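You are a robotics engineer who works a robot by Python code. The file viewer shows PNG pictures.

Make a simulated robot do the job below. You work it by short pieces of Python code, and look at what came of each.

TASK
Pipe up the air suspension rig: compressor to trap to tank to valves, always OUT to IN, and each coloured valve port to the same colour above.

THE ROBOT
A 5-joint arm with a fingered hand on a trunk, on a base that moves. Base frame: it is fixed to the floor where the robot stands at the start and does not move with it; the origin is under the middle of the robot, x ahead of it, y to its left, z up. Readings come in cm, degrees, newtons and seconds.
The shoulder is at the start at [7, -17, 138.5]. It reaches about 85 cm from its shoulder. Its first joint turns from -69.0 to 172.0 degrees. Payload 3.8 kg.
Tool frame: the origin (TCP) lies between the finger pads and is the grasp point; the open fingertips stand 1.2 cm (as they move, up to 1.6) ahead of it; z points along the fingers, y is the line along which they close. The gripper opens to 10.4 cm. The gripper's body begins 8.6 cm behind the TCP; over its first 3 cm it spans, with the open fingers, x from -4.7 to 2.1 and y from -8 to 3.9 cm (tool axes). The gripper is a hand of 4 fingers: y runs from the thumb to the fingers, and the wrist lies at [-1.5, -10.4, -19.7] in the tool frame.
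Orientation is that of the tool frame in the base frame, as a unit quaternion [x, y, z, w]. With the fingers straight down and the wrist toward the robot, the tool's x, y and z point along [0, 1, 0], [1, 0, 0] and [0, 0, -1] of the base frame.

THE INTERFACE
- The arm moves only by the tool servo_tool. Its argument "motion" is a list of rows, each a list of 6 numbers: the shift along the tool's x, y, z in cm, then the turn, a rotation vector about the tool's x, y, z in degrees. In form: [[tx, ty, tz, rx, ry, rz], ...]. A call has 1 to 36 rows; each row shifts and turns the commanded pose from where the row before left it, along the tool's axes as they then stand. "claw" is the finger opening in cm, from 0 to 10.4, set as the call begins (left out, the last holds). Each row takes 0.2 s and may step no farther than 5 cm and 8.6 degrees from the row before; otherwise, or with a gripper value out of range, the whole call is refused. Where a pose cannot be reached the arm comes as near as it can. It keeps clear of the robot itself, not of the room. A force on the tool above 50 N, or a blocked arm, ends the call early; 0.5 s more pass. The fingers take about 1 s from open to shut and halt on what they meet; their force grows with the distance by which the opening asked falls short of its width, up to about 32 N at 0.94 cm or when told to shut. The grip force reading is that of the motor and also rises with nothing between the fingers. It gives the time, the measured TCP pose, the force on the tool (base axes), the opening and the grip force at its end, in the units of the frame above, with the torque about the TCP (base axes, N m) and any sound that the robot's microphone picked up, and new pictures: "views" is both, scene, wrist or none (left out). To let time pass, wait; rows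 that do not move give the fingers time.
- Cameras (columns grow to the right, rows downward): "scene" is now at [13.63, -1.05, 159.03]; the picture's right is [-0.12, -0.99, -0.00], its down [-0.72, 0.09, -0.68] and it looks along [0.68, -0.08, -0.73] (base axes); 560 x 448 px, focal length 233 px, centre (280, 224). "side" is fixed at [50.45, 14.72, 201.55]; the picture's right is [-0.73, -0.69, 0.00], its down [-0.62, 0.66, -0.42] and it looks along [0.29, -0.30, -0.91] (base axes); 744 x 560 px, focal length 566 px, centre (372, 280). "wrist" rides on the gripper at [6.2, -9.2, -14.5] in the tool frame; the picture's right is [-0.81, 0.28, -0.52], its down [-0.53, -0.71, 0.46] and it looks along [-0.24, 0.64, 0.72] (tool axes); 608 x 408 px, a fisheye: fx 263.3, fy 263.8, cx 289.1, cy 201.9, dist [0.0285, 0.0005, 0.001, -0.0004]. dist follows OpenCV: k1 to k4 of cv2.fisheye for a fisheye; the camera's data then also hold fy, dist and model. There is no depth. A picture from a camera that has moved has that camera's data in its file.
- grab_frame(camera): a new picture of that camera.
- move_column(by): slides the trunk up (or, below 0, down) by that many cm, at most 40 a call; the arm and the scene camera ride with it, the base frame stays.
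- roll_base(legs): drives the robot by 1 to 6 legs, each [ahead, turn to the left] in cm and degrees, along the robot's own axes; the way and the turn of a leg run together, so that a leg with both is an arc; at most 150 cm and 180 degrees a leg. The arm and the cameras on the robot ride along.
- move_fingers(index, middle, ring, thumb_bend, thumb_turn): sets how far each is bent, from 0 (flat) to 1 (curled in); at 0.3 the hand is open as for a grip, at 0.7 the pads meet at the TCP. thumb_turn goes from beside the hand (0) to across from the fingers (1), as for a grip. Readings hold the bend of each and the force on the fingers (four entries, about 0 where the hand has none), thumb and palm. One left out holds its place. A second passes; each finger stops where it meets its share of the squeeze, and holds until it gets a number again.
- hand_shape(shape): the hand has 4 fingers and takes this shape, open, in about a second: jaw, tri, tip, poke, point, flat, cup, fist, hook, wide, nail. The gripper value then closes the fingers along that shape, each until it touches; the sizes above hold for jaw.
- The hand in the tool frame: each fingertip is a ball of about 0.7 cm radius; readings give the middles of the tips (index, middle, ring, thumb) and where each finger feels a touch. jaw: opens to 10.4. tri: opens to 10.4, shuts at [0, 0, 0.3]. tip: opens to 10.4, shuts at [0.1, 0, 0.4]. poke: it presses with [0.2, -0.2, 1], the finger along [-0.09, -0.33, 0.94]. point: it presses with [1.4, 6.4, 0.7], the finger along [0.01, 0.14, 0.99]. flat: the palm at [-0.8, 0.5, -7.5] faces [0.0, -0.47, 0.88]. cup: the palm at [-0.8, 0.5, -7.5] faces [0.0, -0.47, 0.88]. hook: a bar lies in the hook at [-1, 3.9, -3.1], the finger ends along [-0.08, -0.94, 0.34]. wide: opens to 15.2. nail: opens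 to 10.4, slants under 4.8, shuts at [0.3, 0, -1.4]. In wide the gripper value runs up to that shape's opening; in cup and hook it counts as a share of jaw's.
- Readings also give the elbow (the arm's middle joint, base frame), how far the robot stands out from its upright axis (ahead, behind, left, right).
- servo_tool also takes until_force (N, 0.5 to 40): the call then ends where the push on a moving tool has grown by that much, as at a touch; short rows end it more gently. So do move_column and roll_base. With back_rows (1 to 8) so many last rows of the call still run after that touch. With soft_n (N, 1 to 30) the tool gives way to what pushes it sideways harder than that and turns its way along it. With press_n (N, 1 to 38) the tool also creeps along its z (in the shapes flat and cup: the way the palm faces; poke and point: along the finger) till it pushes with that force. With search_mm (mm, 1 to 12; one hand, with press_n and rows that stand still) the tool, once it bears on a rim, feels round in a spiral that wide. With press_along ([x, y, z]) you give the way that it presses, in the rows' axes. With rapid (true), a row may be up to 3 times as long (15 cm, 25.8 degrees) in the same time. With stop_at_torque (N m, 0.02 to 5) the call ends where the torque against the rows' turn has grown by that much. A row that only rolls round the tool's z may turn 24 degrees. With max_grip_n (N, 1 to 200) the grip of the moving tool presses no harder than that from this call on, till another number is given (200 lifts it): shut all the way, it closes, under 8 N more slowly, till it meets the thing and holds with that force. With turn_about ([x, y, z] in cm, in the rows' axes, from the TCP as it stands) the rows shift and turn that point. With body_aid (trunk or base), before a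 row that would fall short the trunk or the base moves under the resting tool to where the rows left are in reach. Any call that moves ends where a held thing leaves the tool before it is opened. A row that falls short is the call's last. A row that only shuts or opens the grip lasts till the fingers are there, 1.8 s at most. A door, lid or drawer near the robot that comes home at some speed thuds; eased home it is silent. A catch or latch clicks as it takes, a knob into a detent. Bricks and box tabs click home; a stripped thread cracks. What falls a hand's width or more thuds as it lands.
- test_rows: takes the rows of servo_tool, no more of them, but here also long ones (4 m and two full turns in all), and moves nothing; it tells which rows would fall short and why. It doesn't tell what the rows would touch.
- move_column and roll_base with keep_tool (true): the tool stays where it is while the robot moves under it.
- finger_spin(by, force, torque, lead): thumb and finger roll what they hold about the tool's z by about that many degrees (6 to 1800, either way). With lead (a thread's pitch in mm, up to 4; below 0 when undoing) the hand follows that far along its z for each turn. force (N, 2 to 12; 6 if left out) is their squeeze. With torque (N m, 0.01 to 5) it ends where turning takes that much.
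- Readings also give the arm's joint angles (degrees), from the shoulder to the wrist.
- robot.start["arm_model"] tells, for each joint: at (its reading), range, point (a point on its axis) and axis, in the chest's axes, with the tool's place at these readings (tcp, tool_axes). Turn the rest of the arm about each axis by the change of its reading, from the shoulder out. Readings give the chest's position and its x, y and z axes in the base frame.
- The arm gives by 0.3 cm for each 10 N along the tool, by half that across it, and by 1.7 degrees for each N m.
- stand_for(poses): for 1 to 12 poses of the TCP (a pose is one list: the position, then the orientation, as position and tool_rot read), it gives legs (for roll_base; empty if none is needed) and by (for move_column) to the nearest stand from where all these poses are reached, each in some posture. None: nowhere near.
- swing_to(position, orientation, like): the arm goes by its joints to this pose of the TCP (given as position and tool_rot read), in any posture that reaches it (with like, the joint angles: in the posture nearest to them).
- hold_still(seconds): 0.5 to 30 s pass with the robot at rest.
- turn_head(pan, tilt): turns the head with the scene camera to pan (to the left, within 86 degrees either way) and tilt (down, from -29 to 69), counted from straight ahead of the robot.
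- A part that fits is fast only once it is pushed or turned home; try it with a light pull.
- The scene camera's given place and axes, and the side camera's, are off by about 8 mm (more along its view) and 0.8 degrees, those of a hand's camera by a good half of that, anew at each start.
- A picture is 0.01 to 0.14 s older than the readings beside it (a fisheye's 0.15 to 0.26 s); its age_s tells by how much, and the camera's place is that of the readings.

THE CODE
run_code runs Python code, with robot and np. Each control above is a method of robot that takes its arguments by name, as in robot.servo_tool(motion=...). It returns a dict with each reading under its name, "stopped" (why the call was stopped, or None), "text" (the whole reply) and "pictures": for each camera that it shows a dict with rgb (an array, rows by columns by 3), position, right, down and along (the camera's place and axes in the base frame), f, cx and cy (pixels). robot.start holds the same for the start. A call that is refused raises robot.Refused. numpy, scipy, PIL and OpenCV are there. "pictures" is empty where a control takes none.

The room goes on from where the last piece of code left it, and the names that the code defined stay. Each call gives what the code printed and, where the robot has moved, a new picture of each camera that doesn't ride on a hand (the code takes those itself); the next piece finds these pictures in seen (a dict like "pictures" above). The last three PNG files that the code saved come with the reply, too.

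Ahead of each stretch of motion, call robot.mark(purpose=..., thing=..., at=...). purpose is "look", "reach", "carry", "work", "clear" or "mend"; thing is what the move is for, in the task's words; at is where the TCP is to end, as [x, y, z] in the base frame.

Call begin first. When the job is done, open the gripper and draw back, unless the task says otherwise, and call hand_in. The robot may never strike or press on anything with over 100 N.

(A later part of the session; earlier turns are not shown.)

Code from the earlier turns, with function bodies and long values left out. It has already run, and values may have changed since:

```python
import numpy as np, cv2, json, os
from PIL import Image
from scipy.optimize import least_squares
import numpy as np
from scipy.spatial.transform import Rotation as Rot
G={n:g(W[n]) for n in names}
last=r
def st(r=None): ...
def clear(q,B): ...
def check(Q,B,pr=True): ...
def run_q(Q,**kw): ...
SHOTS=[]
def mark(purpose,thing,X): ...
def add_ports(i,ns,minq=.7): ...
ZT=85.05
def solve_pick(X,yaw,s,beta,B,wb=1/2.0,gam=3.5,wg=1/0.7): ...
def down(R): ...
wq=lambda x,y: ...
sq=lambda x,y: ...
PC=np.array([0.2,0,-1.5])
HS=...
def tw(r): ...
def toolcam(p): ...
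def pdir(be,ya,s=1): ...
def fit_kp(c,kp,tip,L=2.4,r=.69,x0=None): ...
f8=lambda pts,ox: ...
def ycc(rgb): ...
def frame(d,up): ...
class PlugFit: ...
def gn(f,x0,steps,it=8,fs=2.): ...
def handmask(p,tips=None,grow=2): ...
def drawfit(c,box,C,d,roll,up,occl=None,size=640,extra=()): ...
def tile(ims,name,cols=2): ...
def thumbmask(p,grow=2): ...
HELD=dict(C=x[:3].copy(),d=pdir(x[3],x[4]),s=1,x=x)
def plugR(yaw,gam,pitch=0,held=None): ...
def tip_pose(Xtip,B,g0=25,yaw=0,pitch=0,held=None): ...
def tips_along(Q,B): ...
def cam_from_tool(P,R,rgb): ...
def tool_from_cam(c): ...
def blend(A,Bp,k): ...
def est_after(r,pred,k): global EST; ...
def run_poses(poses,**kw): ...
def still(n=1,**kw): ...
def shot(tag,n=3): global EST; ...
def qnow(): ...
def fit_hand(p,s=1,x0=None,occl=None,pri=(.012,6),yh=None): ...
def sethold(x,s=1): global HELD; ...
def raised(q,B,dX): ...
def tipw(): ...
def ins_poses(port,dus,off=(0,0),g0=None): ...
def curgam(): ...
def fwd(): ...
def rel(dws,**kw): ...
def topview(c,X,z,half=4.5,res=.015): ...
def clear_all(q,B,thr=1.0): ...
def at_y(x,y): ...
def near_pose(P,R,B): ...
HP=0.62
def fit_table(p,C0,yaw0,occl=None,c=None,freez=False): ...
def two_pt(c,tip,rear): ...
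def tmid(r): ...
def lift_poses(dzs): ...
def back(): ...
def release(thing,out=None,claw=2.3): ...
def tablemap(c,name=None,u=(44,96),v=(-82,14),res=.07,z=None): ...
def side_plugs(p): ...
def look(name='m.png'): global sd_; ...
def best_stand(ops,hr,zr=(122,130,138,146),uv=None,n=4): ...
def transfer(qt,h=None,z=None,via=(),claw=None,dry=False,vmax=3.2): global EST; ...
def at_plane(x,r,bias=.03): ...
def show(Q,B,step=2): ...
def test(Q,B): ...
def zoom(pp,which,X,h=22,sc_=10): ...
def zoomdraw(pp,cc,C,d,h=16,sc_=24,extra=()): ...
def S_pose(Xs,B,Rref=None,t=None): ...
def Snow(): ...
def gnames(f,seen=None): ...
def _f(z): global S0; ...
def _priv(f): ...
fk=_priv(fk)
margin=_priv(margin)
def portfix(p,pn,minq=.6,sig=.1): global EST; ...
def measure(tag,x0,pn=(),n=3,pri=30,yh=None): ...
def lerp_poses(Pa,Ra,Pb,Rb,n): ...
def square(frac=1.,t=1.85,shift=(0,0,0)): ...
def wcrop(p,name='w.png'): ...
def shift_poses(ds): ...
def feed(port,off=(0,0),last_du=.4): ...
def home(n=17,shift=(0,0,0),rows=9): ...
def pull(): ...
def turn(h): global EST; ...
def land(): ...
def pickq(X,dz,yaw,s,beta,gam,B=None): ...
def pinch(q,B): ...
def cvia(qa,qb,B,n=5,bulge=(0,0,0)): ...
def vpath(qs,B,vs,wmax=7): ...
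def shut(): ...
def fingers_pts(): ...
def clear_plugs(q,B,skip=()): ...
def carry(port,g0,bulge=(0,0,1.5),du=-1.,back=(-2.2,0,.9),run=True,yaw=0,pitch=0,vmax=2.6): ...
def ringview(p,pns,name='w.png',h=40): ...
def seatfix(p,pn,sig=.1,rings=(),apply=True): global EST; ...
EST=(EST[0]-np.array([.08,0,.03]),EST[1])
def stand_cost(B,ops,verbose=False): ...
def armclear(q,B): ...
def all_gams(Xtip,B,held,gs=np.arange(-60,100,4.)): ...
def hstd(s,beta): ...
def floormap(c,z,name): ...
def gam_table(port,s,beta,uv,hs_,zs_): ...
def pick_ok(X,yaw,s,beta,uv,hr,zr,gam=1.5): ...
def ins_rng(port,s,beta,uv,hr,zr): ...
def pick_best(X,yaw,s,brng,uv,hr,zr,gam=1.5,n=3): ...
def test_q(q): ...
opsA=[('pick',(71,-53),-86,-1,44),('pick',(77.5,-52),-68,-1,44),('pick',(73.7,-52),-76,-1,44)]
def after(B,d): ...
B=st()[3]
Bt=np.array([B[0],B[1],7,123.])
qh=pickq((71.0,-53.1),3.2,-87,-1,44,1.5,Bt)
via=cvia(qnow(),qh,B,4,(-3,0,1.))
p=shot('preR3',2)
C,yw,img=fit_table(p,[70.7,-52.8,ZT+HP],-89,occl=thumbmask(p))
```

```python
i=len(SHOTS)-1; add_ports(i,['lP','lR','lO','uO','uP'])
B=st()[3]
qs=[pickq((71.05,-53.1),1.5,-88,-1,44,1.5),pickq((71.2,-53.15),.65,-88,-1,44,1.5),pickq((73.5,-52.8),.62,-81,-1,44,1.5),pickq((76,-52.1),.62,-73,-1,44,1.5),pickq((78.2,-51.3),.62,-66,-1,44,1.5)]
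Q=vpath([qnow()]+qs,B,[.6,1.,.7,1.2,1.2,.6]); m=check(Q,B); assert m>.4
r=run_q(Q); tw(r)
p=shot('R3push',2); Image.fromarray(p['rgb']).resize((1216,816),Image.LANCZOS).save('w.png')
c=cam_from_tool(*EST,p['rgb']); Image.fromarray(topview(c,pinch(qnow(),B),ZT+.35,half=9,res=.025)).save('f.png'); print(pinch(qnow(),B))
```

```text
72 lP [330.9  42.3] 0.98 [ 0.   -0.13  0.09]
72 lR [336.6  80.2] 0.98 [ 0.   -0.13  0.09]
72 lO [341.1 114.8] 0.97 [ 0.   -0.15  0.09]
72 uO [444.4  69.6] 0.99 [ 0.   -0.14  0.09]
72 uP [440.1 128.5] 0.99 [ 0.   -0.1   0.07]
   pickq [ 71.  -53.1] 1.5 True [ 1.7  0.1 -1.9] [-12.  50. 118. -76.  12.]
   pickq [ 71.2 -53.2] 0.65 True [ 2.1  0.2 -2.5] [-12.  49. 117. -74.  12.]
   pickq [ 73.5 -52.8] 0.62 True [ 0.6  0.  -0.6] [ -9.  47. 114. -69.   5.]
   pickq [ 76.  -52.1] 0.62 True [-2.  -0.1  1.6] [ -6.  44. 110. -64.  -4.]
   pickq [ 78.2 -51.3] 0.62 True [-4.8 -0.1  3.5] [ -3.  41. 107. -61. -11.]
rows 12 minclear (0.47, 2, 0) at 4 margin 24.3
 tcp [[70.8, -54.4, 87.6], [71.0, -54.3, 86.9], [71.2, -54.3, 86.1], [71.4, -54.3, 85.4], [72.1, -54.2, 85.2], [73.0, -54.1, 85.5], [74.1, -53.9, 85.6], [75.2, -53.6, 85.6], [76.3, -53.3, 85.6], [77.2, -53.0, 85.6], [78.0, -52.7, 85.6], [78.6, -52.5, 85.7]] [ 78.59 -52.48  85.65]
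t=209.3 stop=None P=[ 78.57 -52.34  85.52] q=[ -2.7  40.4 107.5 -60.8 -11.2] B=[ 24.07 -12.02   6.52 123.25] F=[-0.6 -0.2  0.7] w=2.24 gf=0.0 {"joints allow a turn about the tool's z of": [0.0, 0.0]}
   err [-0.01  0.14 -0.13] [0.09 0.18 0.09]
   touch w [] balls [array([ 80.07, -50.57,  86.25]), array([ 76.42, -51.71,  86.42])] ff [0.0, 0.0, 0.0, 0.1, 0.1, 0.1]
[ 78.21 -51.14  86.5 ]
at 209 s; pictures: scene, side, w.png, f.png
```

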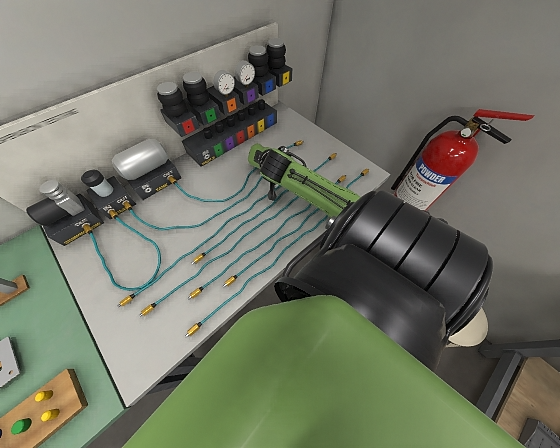

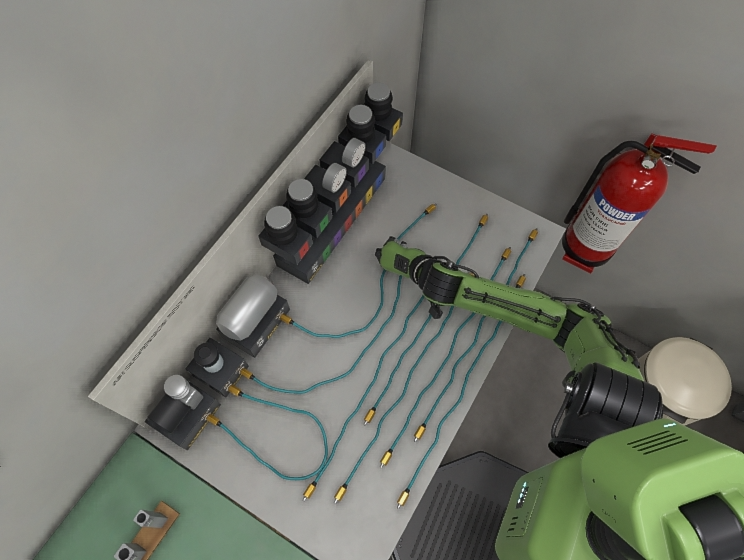

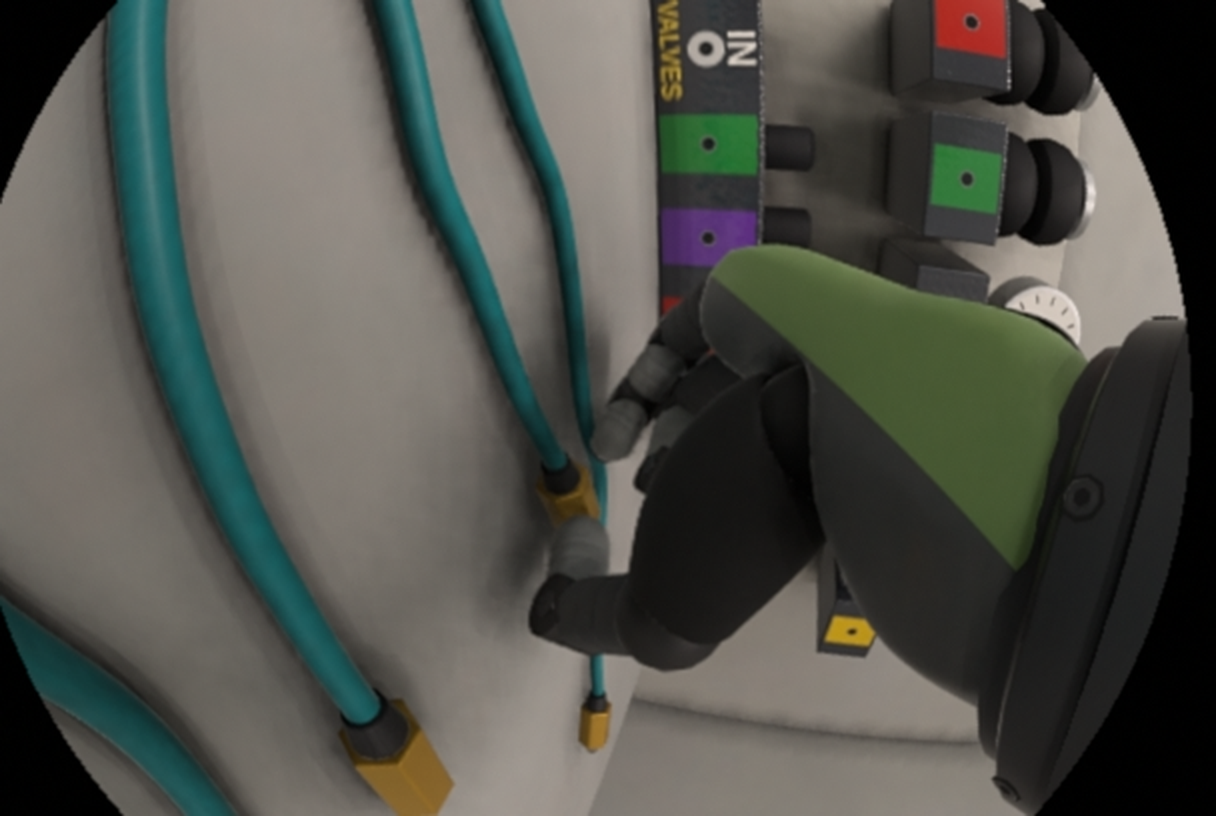

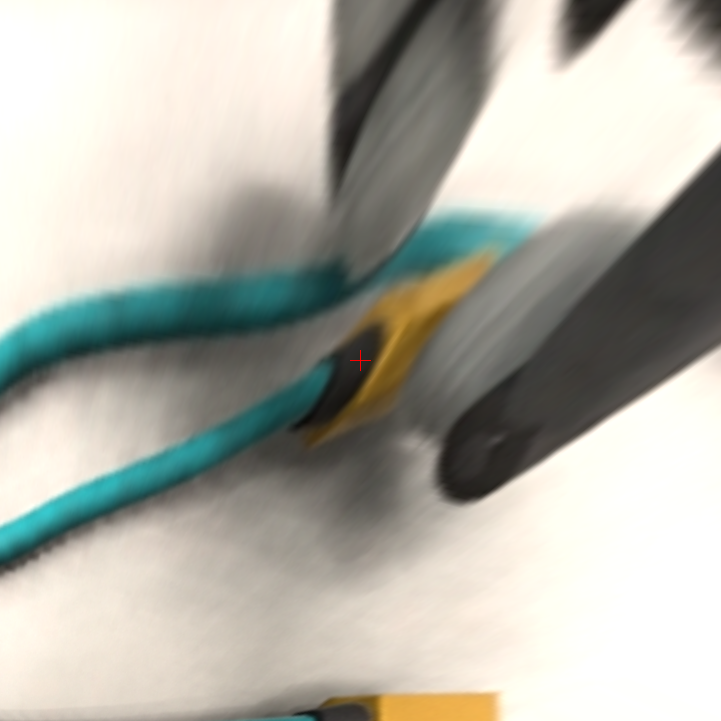

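```python
add_ports(len(SHOTS)-1,['vIN','lG','lP','uR','uG','uY'])
qs=[pickq((77.6,-51.3),.85,-69,-1,45,1.5),pickq((75.8,-51.7),.7,-74,-1,44,1.5),pickq((73.9,-52.0),.45,-78,-1,44,1.5),pickq((74.35,-51.8),.1,-77,-1,44,1.5)]
Q=vpath([qnow()]+qs,B,[.5,1.,1.1,.6,.35]); m=check(Q,B); assert m>.1
r=run_q(Q); r=land()
p=shot('R3down',2); wcrop(p)
C,yw,img=fit_table(p,[74.5,-52.3,ZT+HP],-75,occl=thumbmask(p)); Image.fromarray(img).save('f.png'); print(pinch(qnow(),B))
```

```text
73 vIN [353.1  24.4] 0.84 [ 0.   -0.12  0.07]
73 lG [354.2  72. ] 0.98 [ 0.   -0.12  0.08]
73 lP [354.1 119.1] 0.99 [ 0.   -0.09  0.07]
73 uR [485.8  11.2] 0.99 [ 0.   -0.12  0.01]
73 uG [483.5  89.6] 1.0 [ 0.   -0.09 -0.01]
73 uY [426.1 315.9] 0.96 [ 0.    0.15 -0.06]
   pickq [ 77.6 -51.3] 0.85 True [-2.8 -0.1  2.1] [ -4.  41. 109. -62.  -9.]
   pickq [ 75.8 -51.7] 0.7 True [-1.3 -0.1  1.1] [ -6.  43. 111. -65.  -3.]
   pickq [ 73.9 -52. ] 0.45 True [ 0.2  0.  -0.2] [ -9.  46. 114. -67.   2.]
   pickq [ 74.4 -51.8] 0.1 True [ 0.2  0.  -0.2] [ -9.  45. 113. -66.   0.]
rows 7 minclear (0.26, 2, 0) at 6 margin 30.6
 tcp [[78.0, -52.4, 85.9], [77.1, -52.6, 85.9], [76.1, -52.8, 85.7], [75.2, -53.0, 85.6], [74.4, -53.1, 85.5], [74.3, -53.0, 85.3], [74.6, -52.9, 85.1]] [ 74.57 -52.92  85.07]
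t=211.2 stop=None P=[ 74.4  -53.02  85.42] q=[ -8.8  45.2 113.  -66.    0.8] B=[ 23.97 -12.07   6.49 123.19] F=[-0.1 -5.3 11.1] w=2.28 gf=0.1 {"joints allow a turn about the tool's z of": [0.0, 0.0]}
   err [-0.2  -0.06  0.36] [-0.21 -0.46 -0.12]
t=212.3 stop=None P=[ 74.41 -52.97  85.41] q=[ -8.9  45.3 113.3 -66.3   1. ] B=[ 24.02 -12.06   6.54 123.18] F=[-0.5 -0.3  3.3] w=2.25 gf=0.0 {'mean force': [0.33, -2.77, 5.4], "joints allow a turn about the tool's z of": [0.0, 0.0]}
   touch w [] balls [array([ 75.94, -51.49,  86.24]), array([ 72.34, -52.16,  86.38])] ff [0.0, 0.0, 0.0, 0.0, 0.0, 0.1]
   torque [ 0.05 -0.04 -0.02]
table plug [ 74.58 -51.67  85.67] yaw -83.3  cost/n 0.48
[ 74.24 -51.69  86.47]
at 212 s; pictures: scene, side, w.png, f.png
```

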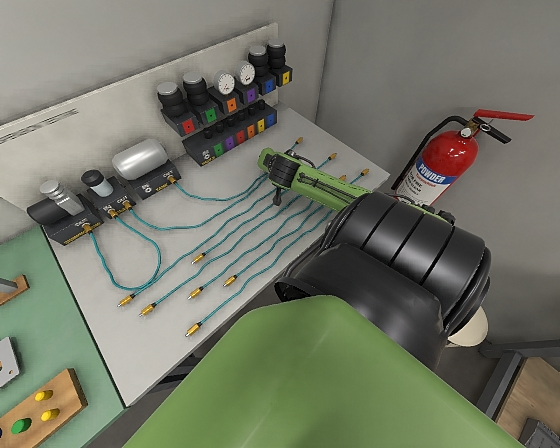

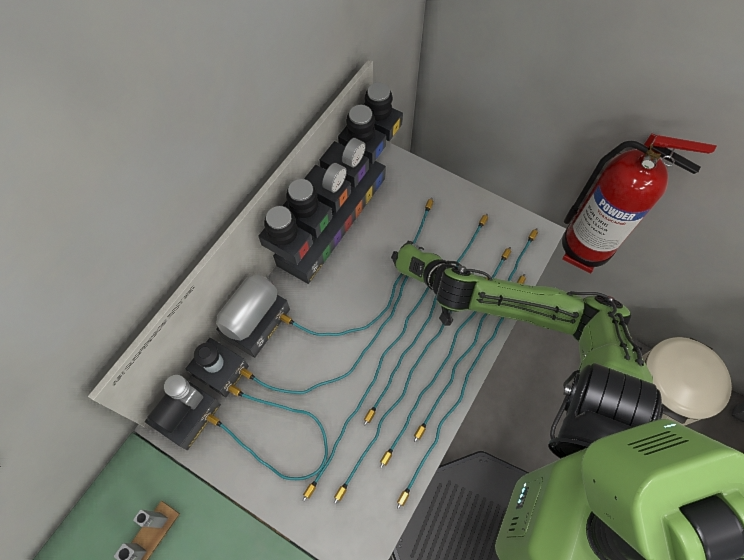

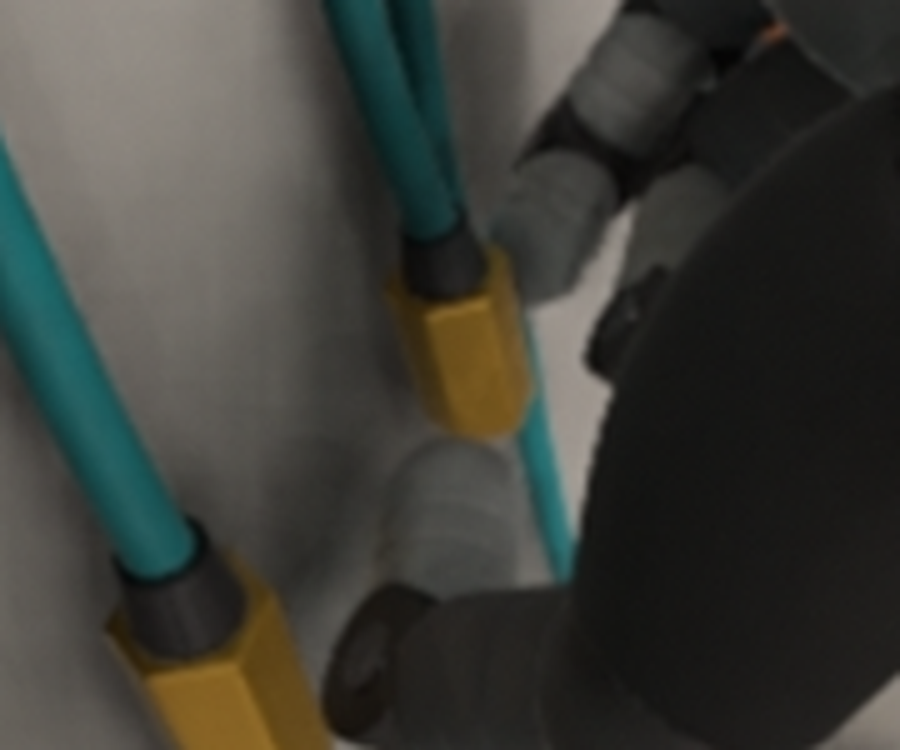

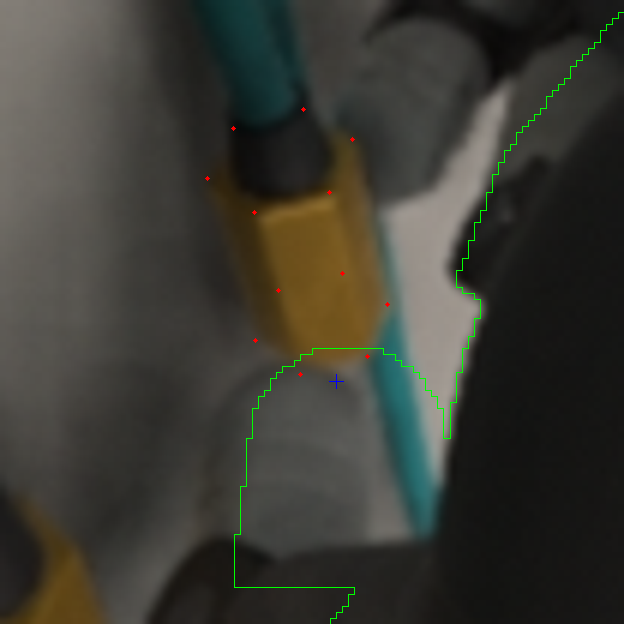

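```python
mark('mend','second hose under the fingers',[74.3,-52.8,ZT+.8])
qs=[pickq((74.6,-51.7),.8,-77,-1,44,1.5),pickq((76.3,-51.4),.72,-73,-1,44,1.5),pickq((78.1,-50.9),.72,-69,-1,45,1.5),pickq((78.3,-50.85),1.05,-69,-1,45,1.),pickq((76,-51.2),1.05,-74,-1,44,1.),pickq((73.9,-51.4),1.02,-78,-1,44,1.)]
Q=vpath([qnow()]+qs,B,[.45,.8,1.1,.6,.5,1.1,.5]); m=check(Q,B); assert m>.1
r=run_q(Q); tw(r)
p=shot('R3push2',2); wcrop(p)
c=cam_from_tool(*EST,p['rgb']); Image.fromarray(topview(c,pinch(qnow(),B),ZT+.35,half=9,res=.025)).save('f.png'); print(pinch(qnow(),B))
C,yw,img=fit_table(p,[74.6,-51.8,ZT+HP],-78,occl=thumbmask(p))
```

```text
pickq [ 74.6 -51.7] 0.8 True [-0.2 -0.   0.2] [ -8.  45. 113. -68.  -0.]
   pickq [ 76.3 -51.4] 0.72 True [-1.6 -0.1  1.3] [ -5.  42. 111. -65.  -5.]
   pickq [ 78.1 -50.9] 0.72 True [-2.5 -0.1  1.8] [ -2.  40. 108. -62. -11.]
   pickq [ 78.3 -50.8] 1.05 True [-2.6 -0.1  1.8] [ -2.  40. 108. -62. -10.]
   pickq [ 76.  -51.2] 1.05 True [-1.1 -0.   0.9] [ -5.  43. 112. -66.  -4.]
   pickq [ 73.9 -51.4] 1.02 True [ 0.4  0.  -0.4] [ -9.  46. 115. -68.   2.]
rows 12 minclear (0.76, 2, 0) at 3 margin 28.8
 tcp [[75.0, -52.8, 85.9], [75.8, -52.6, 85.9], [76.8, -52.5, 85.8], [77.7, -52.2, 85.6], [78.4, -52.0, 85.7], [78.7, -52.0, 86.2], [78.1, -52.0, 86.3], [77.4, -52.2, 86.2], [76.4, -52.3, 86.1], [75.5, -52.4, 86.1], [74.7, -52.5, 86.1], [74.1, -52.5, 86.1]] [ 74.15 -52.5   86.05]
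t=215.2 stop=None P=[ 74.05 -52.62  85.72] q=[ -9.1  45.5 114.7 -67.9   1.9] B=[ 24.01 -12.09   6.53 123.27] F=[0.6 0.6 0.3] w=2.26 gf=0.1 {"joints allow a turn about the tool's z of": [0.0, 0.0]}
   err [-0.09 -0.07 -0.25] [ 0.04  0.03 -0.07]
   touch w [] balls [array([ 75.68, -51.17,  86.38]), array([ 71.99, -51.79,  86.69])] ff [0.0, 0.0, 0.1, 0.0, 0.1, 0.0]
[ 73.91 -51.26  86.71]
table plug [ 74.54 -51.67  85.67] yaw -83.6  cost/n 1.0
at 215 s; pictures: scene, side, w.png, f.png
```

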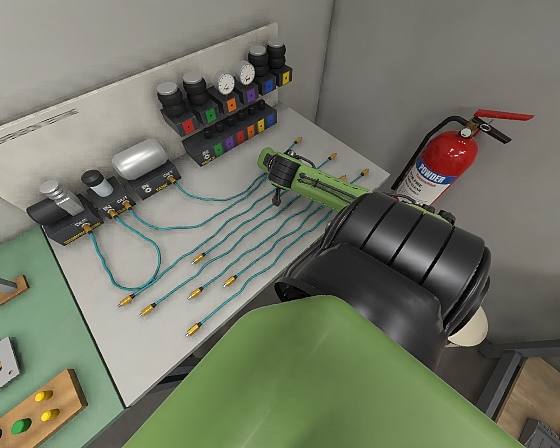

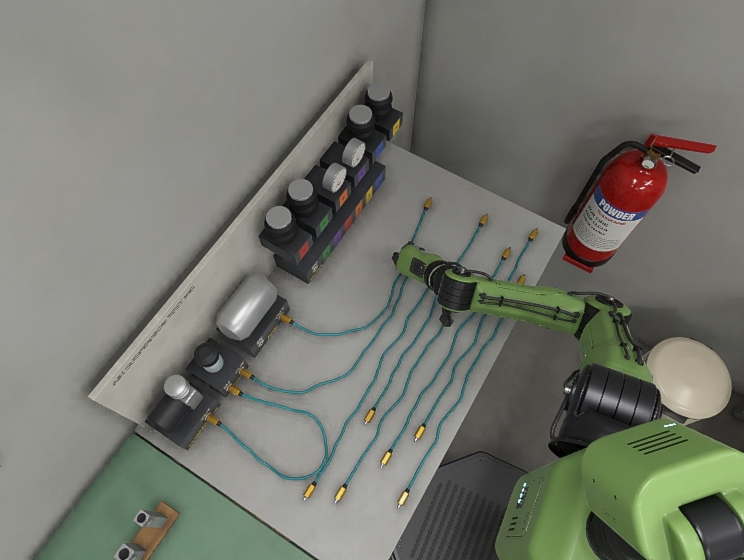

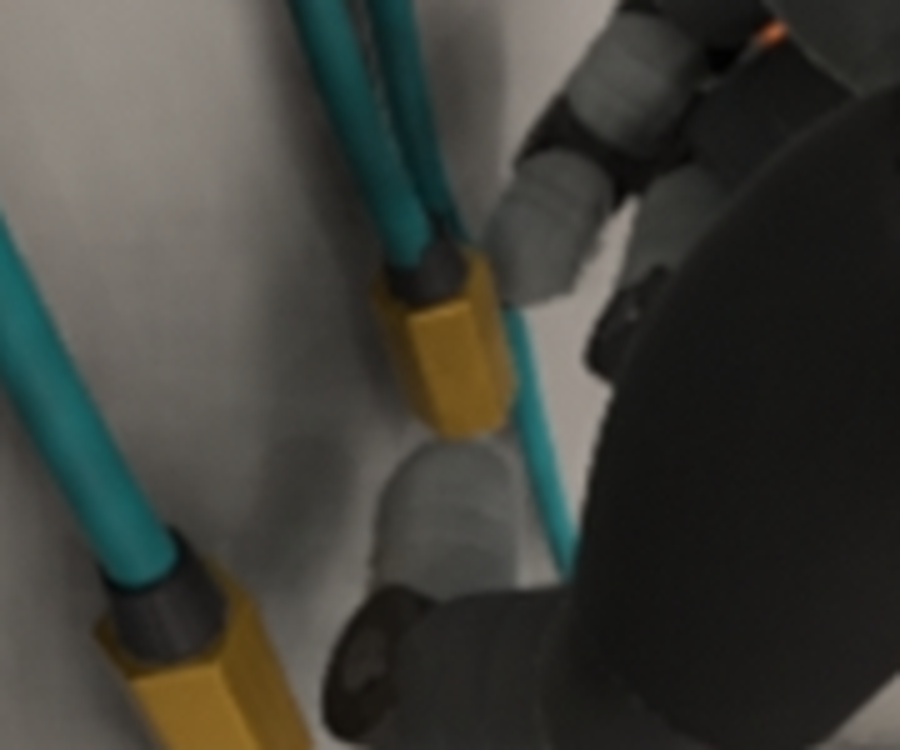

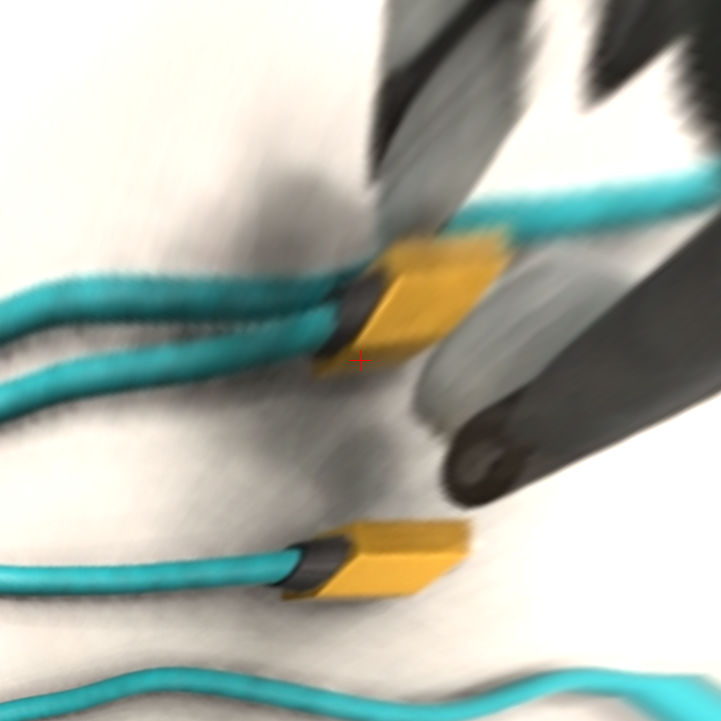

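```python
qs=[pickq((72.6,-51.6),1.0,-81,-1,44,2.5),pickq((70.45,-52.0),1.02,-86,-1,44,3.5)]
Q=vpath([qnow()]+qs,B,[.5,1.,.45]); m=check(Q,B); assert m>.1
r=run_q(Q); tw(r)
p=shot('R3push3',2); wcrop(p)
def tview(p,z=.35,half=9,name='f.png'):
    B=st()[3]; X=pinch(qnow(),B); c=cam_from_tool(*EST,(p['rgb']*.7).astype(np.uint8)); I=topview(c,X,ZT+z,half=half,res=.025); P,R=EST
    for h in fingers_pts():
        Y=P+R@h[:3]
        if Y[2]-h[3]<ZT+2.0: cv2.circle(I,(int((X[1]-Y[1]+half)/.025),int((X[0]-Y[0]+half)/.025)),int(h[3]/.025),(255,255,0),1)
    for k in range(int(X[0]-half)+1,int(X[0]+half)+1): cv2.putText(I,str(k),(2,int((X[0]-k+half)/.025)+4),0,.4,(255,0,0))
    for k in range(int(X[1]-half),int(X[1]+half),2): cv2.putText(I,str(k),(int((X[1]-k+half)/.025)-14,12),0,.4,(255,0,0))
    Image.fromarray(I).save(name); print('pinch',X)
tview(p)
C,yw,img=fit_table(p,[71.1,-52.3,ZT+HP],-88,occl=thumbmask(p))
```

```text
pickq [ 72.6 -51.6] 1.0 True [ 0.9  0.  -0.9] [-10.  46. 117. -72.   4.]
   pickq [ 70.4 -52. ] 1.02 True [ 1.6  0.1 -1.8] [-12.  48. 119. -77.   9.]
rows 6 minclear (1.03, 2, 0) at 0 margin 24.8
 tcp [[73.6, -52.5, 85.8], [73.0, -52.6, 85.9], [72.2, -52.8, 86.0], [71.5, -52.9, 86.0], [71.0, -53.0, 86.0], [70.5, -53.1, 85.9]] [ 70.53 -53.06  85.94]
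t=216.6 stop=None P=[ 70.56 -53.27  85.88] q=[-12.2  48.  119.  -76.5   8.7] B=[ 24.02 -12.09   6.53 123.27] F=[-0.2 -0.1  0.8] w=2.26 gf=0.1 {"joints allow a turn about the tool's z of": [0.0, 0.0]}
   err [ 0.06 -0.12 -0.07] [-0.28 -0.19  0.16]
   touch w [] balls [array([ 72.38, -52.03,  86.48]), array([ 68.66, -52.22,  86.95])] ff [0.2, 0.1, 0.1, 0.0, 0.2, 0.0]
pinch [ 70.48 -52.04  86.9 ]
table plug [ 71.16 -51.93  85.67] yaw -93.5  cost/n 0.23
at 217 s; pictures: scene, side, w.png, f.png
```

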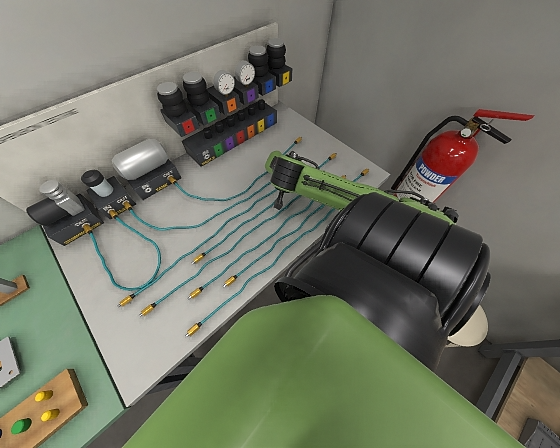

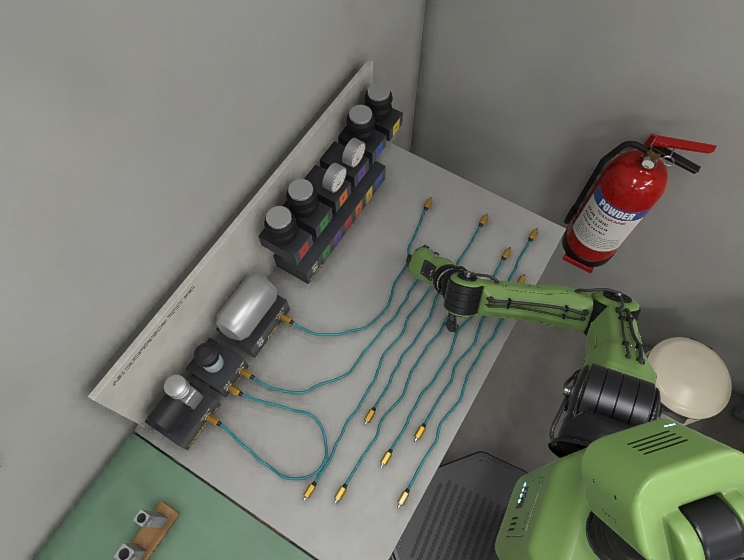

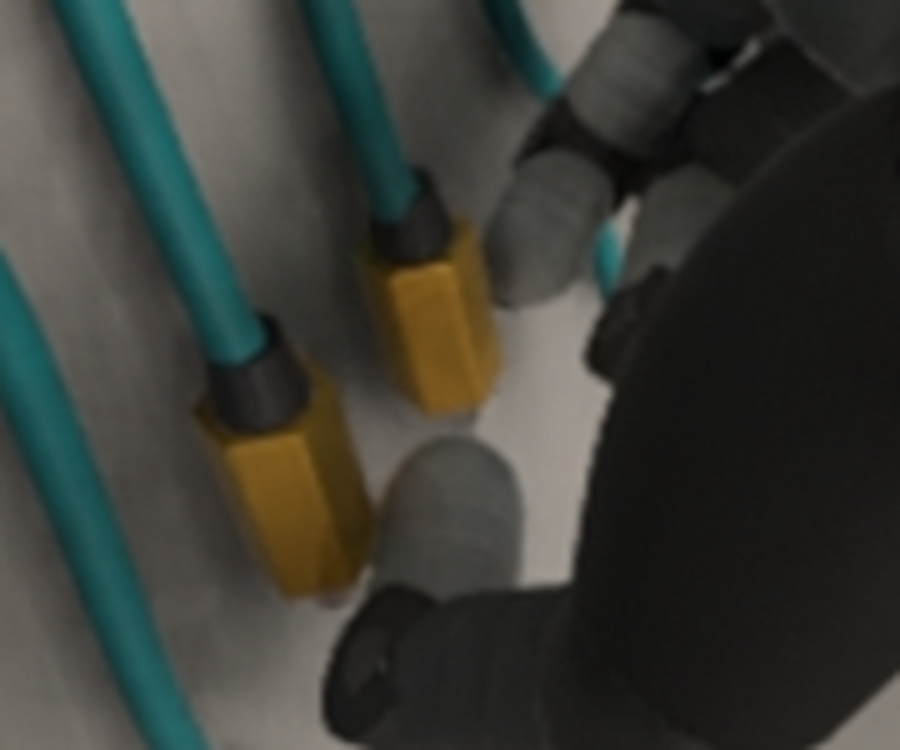

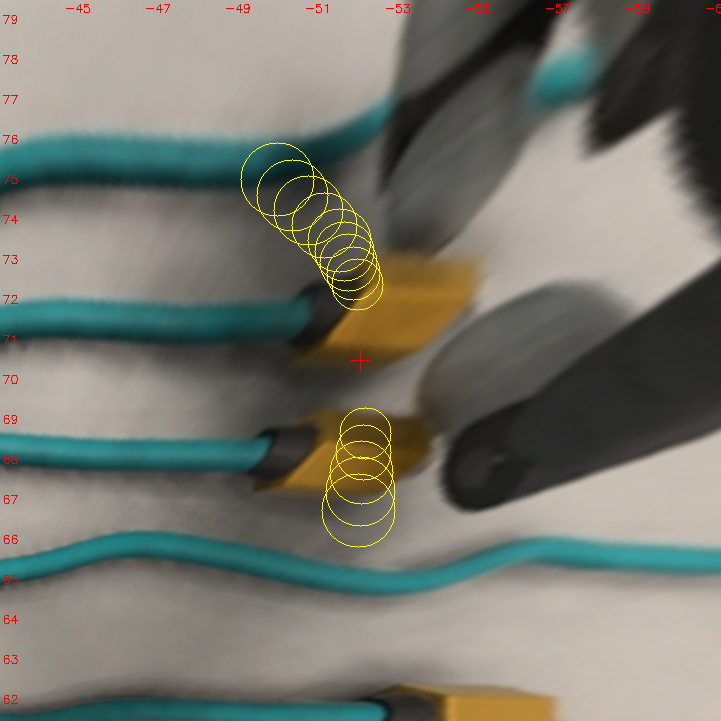

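```python
def lowq(X,yaw,s,beta,gam,gap):
    """pick pose whose lowest finger part is gap above the table"""
    B=st()[3]; dz=0.
    for k in range(2):
        o=solve_pick(np.array([X[0],X[1],ZT+.85+dz]),yaw,s,beta,B,gam=gam); S=np.vstack([HS[:12],np.r_[last['fingertips'][0],.75],np.r_[last['fingertips'][3],.75]])
        lo=((o['P']+S[:,:3]@o['R'].T)[:,2]-S[:,3]).min()-ZT; dz+=gap-lo
    o=solve_pick(np.array([X[0],X[1],ZT+.85+dz]),yaw,s,beta,B,gam=gam); print('   lowq',np.round(X,1),round(dz,2),o['ok'],o['x'].round(1),o['q'].round(0)); return o['q']
mark('reach','free plug of the third hose',[74.5,-52.5,ZT])
qs=[lowq((70.5,-51.9),-87,-1,44,11,.1),lowq((71.4,-51.8),-86,-1,44,8.5,.08),lowq((73.2,-51.5),-83,-1,44,7,.08),lowq((74.9,-51.25),-80,-1,44,3.5,.08),lowq((74.45,-51.25),-80,-1,44,2,.05)]
Q=vpath([qnow()]+qs,B,[.35,.5,.8,.9,.5,.3],wmax=3.5); m=check(Q,B)
r=run_q(Q,until_force=6); r=land()
p=shot('R3down2',2); wcrop(p); tview(p)
C,yw,img=fit_table(p,[74.3,-51.7,ZT+HP],-82,occl=thumbmask(p))
```

```text
lowq [ 70.5 -51.9] 0.61 True [ 0.4  0.  -0.4] [ -6.  42. 116. -85.  -2.]
   lowq [ 71.4 -51.8] 0.52 True [ 1.   0.  -0.9] [ -6.  43. 116. -82.  -1.]
   lowq [ 73.2 -51.5] 0.47 True [ 0.9  0.  -0.8] [ -5.  41. 114. -78.  -3.]
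   lowq [ 74.9 -51.2] 0.35 True [ 1.   0.  -0.8] [ -5.  41. 112. -71.  -3.]
   lowq [ 74.4 -51.2] 0.28 True [ 1.4  0.1 -1.2] [ -7.  43. 113. -69.  -1.]
rows 12 minclear (0.19, 2, 0) at 8 margin 25.5
 tcp [[70.4, -53.2, 85.9], [70.4, -53.2, 85.8], [70.4, -53.0, 85.7], [70.7, -53.0, 85.5], [71.4, -52.9, 85.5], [72.1, -52.7, 85.5], [72.9, -52.6, 85.5], [73.7, -52.6, 85.3], [74.4, -52.6, 85.2], [74.9, -52.4, 85.2], [75.0, -52.3, 85.3], [74.7, -52.3, 85.2]] [ 74.67 -52.3   85.2 ]
t=220.1 stop=None P=[ 74.65 -52.37  85.29] q=[ -6.6  42.7 113.  -69.5  -1. ] B=[ 24.05 -12.08   6.53 123.27] F=[-0.7  0.2 -0.8] w=2.29 gf=0.0 {"joints allow a turn about the tool's z of": [0.0, 0.0]}
   err [-0.    0.03  0.08] [-0.28  0.33  0.06]
t=220.9 stop=None P=[ 74.6  -52.29  85.03] q=[ -6.6  42.6 112.7 -69.1  -0.9] B=[ 24.   -12.05   6.52 123.27] F=[0.2 1.5 3. ] w=2.31 gf=0.0 {'mean force': [0.44, -0.07, 1.71], "joints allow a turn about the tool's z of": [0.0, 0.0]}
   touch w [] balls [array([ 76.25, -50.78,  85.81]), array([ 72.37, -51.39,  86.  ])] ff [0.0, 0.0, 0.0, 0.1, 0.0, 0.0]
   torque [ 0.08 -0.08  0.06]
pinch [ 74.45 -51.04  85.97]
table plug [ 74.02 -51.43  85.67] yaw -77.7  cost/n 0.31
at 221 s; pictures: scene, side, w.png, f.png
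```

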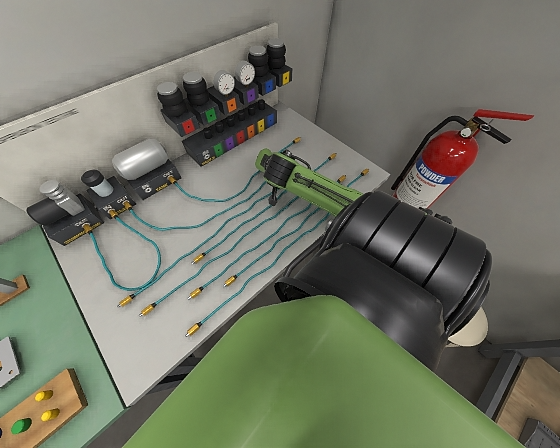

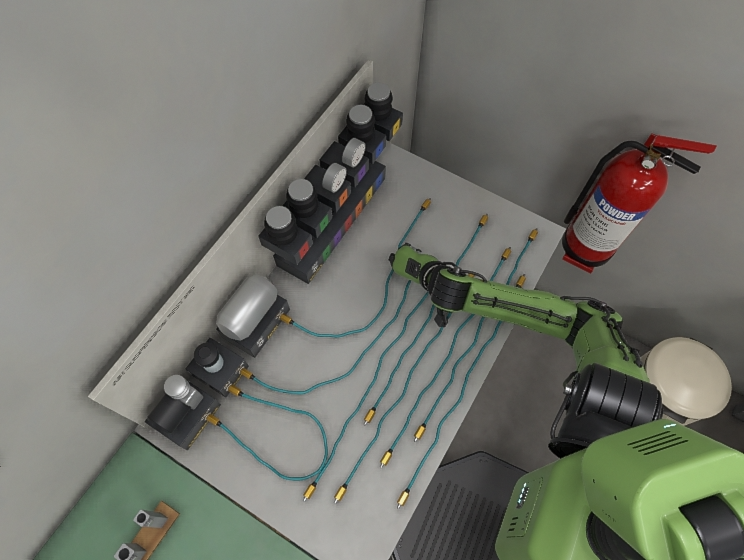

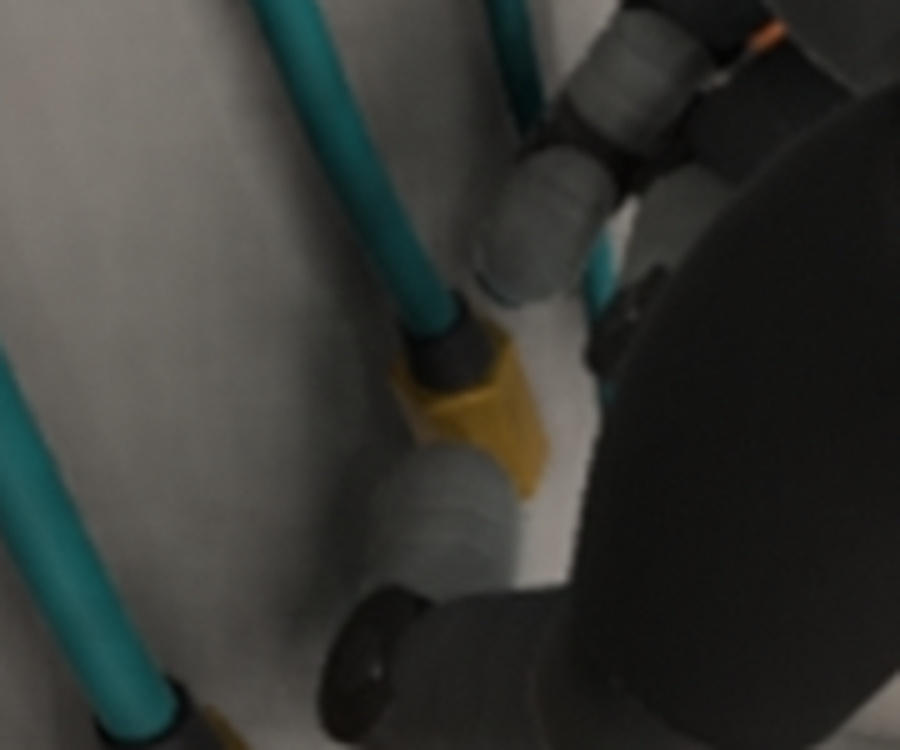

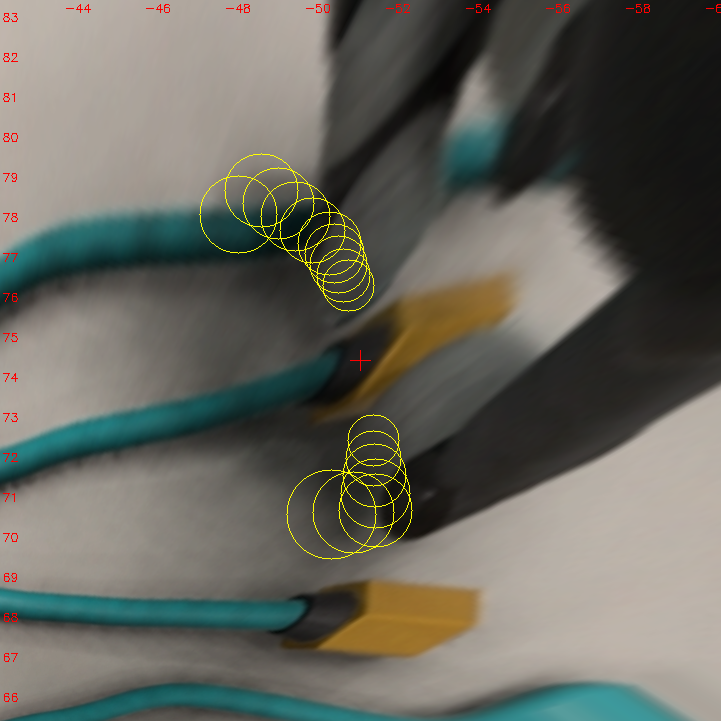

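```python
r=shut(); HELD['s']=-1
mark('carry','free plug of the third hose',G['kIN']+[-2.5,-.3,-.8])
r=run_poses(shift_poses([[0,0,.25],[0,0,.6],[.1,.1,1.2],[.3,.3,2.],[.6,.7,2.8]])); tw(r)
x,img,p=measure('R3lift',[0,-.15,-.8,43,-4,22],n=2,pri=12)
Image.fromarray(np.clip(img*1.5,0,255).astype(np.uint8)).save('f.png')
```

```text
t=223.3 stop=None P=[ 74.56 -52.24  85.04] q=[ -6.5  42.5 112.7 -69.3  -1.1] B=[ 23.98 -12.05   6.52 123.27] F=[-1.2  0.5  2.9] w=0.6 gf=32.1 {'mean force': [-0.28, -0.33, 3.68], 'touch': [[0.07, 0.6, -0.91], None, None, [0.14, -0.85, -1.01]], "joints allow a turn about the tool's z of": [0.0, 0.0]}
   touch w [array([ 75.04, -51.46,  85.64]), None, None, array([ 73.6 , -51.63,  85.72])] balls [array([ 75.38, -50.81,  85.69]), array([ 73.1 , -51.42,  85.91])] ff [29.9, 0.1, 0.0, 0.0, 28.4, 0.0]
t=224.9 stop=None P=[ 75.21 -51.54  88.01] q=[ -3.7  42.5 116.  -74.9  -2.4] B=[ 24.04 -12.08   6.52 123.27] F=[ 0.  -0.3 -0.7] w=0.5 gf=14.4 {'touch': [[0.77, 0.48, -1.29], None, None, [0.26, -0.74, -1.23]], "joints allow a turn about the tool's z of": [0.0, 0.0]}
   err [0.05 0.02 0.15] [-0.01 -0.02 -0.13]
   touch w [array([ 75.42, -50.02,  88.39]), None, None, array([ 74.31, -50.65,  88.74])] balls [array([ 75.79, -49.83,  88.25]), array([ 73.88, -50.6 ,  89.14])] ff [13.8, 0.1, 0.0, 0.0, 14.1, 0.0]
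R3lift C [ 0.16 -0.09 -0.98] beta,yaw,roll [41.9 10.   9.8] tip [-1.44  0.29  0.46] cost/n 0.96 thumb (np.float64(298.0), np.float64(263.0))
   tip [ 75.74 -52.83  88.6 ] S [ 75.65 -52.6   88.6 ] dir [ 0.35 -0.93  0.03]
at 225 s; pictures: scene, side, f.png
```

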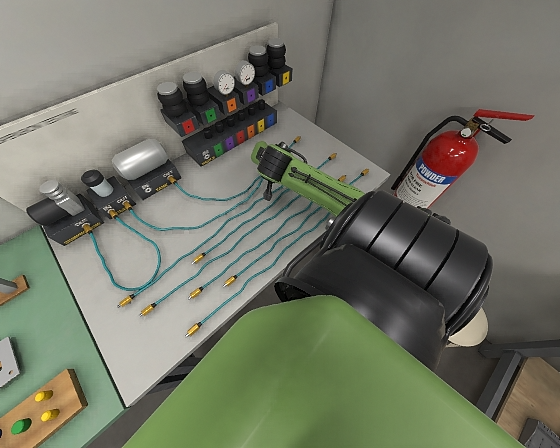

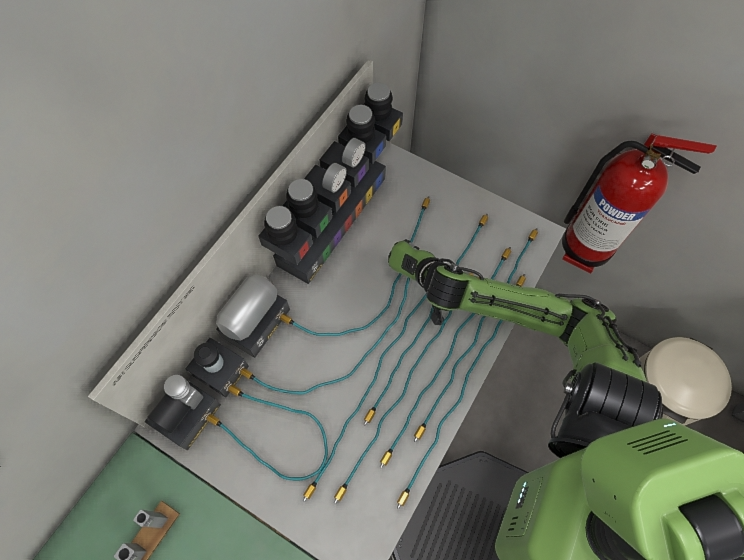

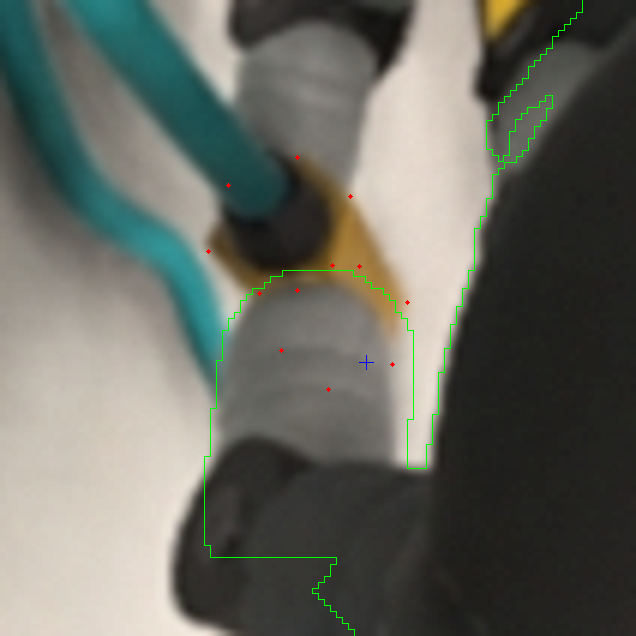

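```python
print(last['fingertips'])
xh=x.copy(); xh[4]=6; sethold(xh,-1)
Q=carry('kIN',30,bulge=(2.5,0,3.5),du=-1.3,back=(-1.6,-1.6,1.8),run=False)
```

```text
[[0.95, 0.88, -1.28], [-0.75, -0.26, -5.99], [-2.55, -0.38, -6.58], [0.09, -1.17, -1.59]]
   gam 26.8 [  27.   -9.   91.  -79. -100.] home clear (-0.2, 7, 5) (0.31, 'tOUT', [0.5, 4.6, -3.6])
[ 76.1 -52.1  88.9] yaw -72 pitch 2 gam 3 [ -2.  40. 116. -77.  -6.] (3.36, 2, 0)
[ 78.4 -48.4  90.1] yaw -68 pitch 1 gam 7 [  7.  32. 115. -83. -20.] (4.38, 2, 0)
[ 82.  -42.2  91.7] yaw -57 pitch -2 gam 13 [ 17.  21. 112. -90. -38.] (2.04, 19, 0)
[ 85.4 -35.1  92.4] yaw -44 pitch -4 gam 17 [ 24.  11. 108. -93. -54.] (1.92, 19, 0)
[ 87.5 -27.8  91.6] yaw -28 pitch -5 gam 20 [ 26.   3. 103. -91. -71.] (2.14, 19, 0)
[ 88.5 -21.6  90.3] yaw -14 pitch -3 gam 22 [ 26.  -4. 100. -88. -84.] (2.18, 19, 0)
[ 89.5 -17.5  88.9] yaw -4 pitch -1 gam 25 [ 26.  -8.  95. -83. -96.] (2.32, 2, 0)
[ 90.8 -16.3  87.6] yaw 0 pitch 0 gam 27 [  27.   -9.   91.  -79. -100.] (0.83, 2, 0)
[ 90.8 -16.3  87.6] yaw 0 pitch 0 gam 27 [  27.   -9.   91.  -79. -100.] (0.83, 2, 0)
   rows 22 (0.83, 2, 0) (0.56, 'tOUT', [0.5, 4.6, -3.6]) margin 14.3
at 225 s; pictures: none, as the robot has not moved
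```

```python
def with_pitch(q,B,pitch):
    X=pinch(q,B); Ra=fk(q,B)[1]
    def res(z):
        P2,R2=fk(z,B)[:2]; return np.r_[(P2+R2@PC-X)*5,(np.degrees(np.arcsin((R2@HELD['d'])[2]))-pitch)*.6,np.degrees(Rot.from_matrix(R2@Ra.T).as_rotvec())*.2]
    return least_squares(res,q).x
def carry(port,g0,bulge=(0,0,1.5),du=-1.,back=(-2.2,0,.9),run=True,yaw=0,pitch=0,vmax=2.6,nose=None,off=(0,0)):
    B=st()[3]; o=tip_pose(G[port]+[du,off[0],off[1]],B,g0,yaw,pitch); oe=tip_pose(G[port]+[1,0,0],B,o['gam']); q0=qnow()
    print('   gam',round(o['gam'],1),o['q'].round(0),'home clear',oe and (clear(oe['q'],B),clear_plugs(oe['q'],B)))
    qn=raised(o['q']*.93+q0*.07,B,np.zeros(3)); qn=raised(qn,B,pinch(o['q'],B)+np.array(back)-pinch(qn,B))
    via=cvia(q0,qn,B,4,bulge)+[qn]
    if nose is not None: via=[with_pitch(q,B,pitch+(nose-pitch)*w) for q,w in zip(via,(.8,1,1,.9,.5))]
    Q=vpath([q0]+via+[o['q']],B,[.9,vmax,vmax,vmax,vmax*.85,1.3,.5],wmax=6.5)
    show(Q,B,3); m=min(clear(q,B) for q in Q); mp=min((clear_plugs(q,B) for q in Q),key=lambda a:a[0]); print('   rows',len(Q),m,mp,'margin',round(min(margin(q) for q in Q),1))
    if not run: return Q
    assert m[0]>.3 and mp[0]>0
    r=run_q(Q+[Q[-1]]); tw(r); return r
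r=carry('kIN',30,bulge=(2.5,0,3.5),du=-1.3,back=(-1.6,-1.6,1.8),nose=7,yaw=4,pitch=3,off=(-.15,0))
x,img,p=measure('R3pre',xh,(),n=1,pri=12); print(last['fingertips'])
Image.fromarray(np.clip(img*1.5,0,255).astype(np.uint8)).save('f.png'); Image.fromarray(p['rgb']).resize((1216,816),Image.LANCZOS).save('w.png')
```

```text
gam 30.0 [  25.   -9.   92.  -77. -106.] home clear ((-0.2, 7, 5), (0.31, 'tOUT', [0.5, 4.6, -3.6]))
[ 76.1 -52.1  88.9] yaw -71 pitch 2 gam 3 [ -2.  41. 116. -76.  -6.] (3.34, 2, 0)
[ 78.6 -48.4  90.2] yaw -63 pitch 4 gam 6 [  3.  34. 117. -78. -22.] (4.35, 2, 0)
[ 82.3 -42.2  92. ] yaw -50 pitch 5 gam 10 [ 11.  23. 116. -80. -42.] (2.54, 19, 0)
[ 85.5 -35.1  92.7] yaw -37 pitch 6 gam 14 [ 17.  12. 113. -81. -60.] (0.65, 19, 0)
[ 87.6 -27.8  91.9] yaw -22 pitch 6 gam 18 [ 20.   3. 108. -81. -77.] (0.41, 19, 0)
[ 88.6 -21.7  90.7] yaw -10 pitch 5 gam 22 [ 21.  -4. 104. -80. -91.] (0.79, 19, 0)
[ 89.5 -17.7  89. ] yaw 0 pitch 4 gam 27 [  23.   -8.   98.  -79. -102.] (1.41, 19, 0)
[ 90.8 -16.4  87.6] yaw 4 pitch 3 gam 29 [  25.   -9.   92.  -77. -106.] (0.47, 1, 0)
[ 90.8 -16.4  87.6] yaw 4 pitch 3 gam 29 [  25.   -9.   92.  -77. -106.] (0.47, 1, 0)
   rows 22 (0.38, 19, 0) (1.11, 'tOUT', [0.7, 4.1, -4.4]) margin 14.4
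t=229.7 stop=None P=[ 89.45 -16.84  86.87] q=[  25.1   -8.6   92.1  -77.2 -106. ] B=[ 24.04 -12.07   6.52 123.27] F=[ 0.8 -0.7 -0.2] w=0.51 gf=14.3 {'touch': [[0.2, 0.53, -1.11], None, None, [0.18, -0.83, -1.21]], "joints allow a turn about the tool's z of": [0.0, 0.0]}
   err [-0.02 -0.03 -0.12] [-0.03  0.12 -0.03]
   touch w [array([ 88.54, -16.02,  87.12]), None, None, array([ 88.39, -17.16,  87.86])] balls [array([ 88.36, -15.67,  87.  ]), array([ 88.2 , -17.52,  88.14])] ff [14.8, 0.1, 0.0, 0.1, 14.7, 0.1]
R3pre C [-0.03 -0.16 -0.83] beta,yaw,roll [ 35.   -0.8 -33.7] tip [-1.82 -0.19  0.42] cost/n 0.28 thumb (np.float64(293.0), np.float64(263.0))
   tip [ 91.01 -16.51  88.  ] S [ 90.77 -16.52  87.95] dir [0.98 0.03 0.21]
[[0.29, 0.88, -1.31], [-0.92, -0.27, -5.89], [-2.55, -0.38, -6.58], [0.24, -1.3, -1.37]]
at 230 s; pictures: scene, side, f.png, w.png
```

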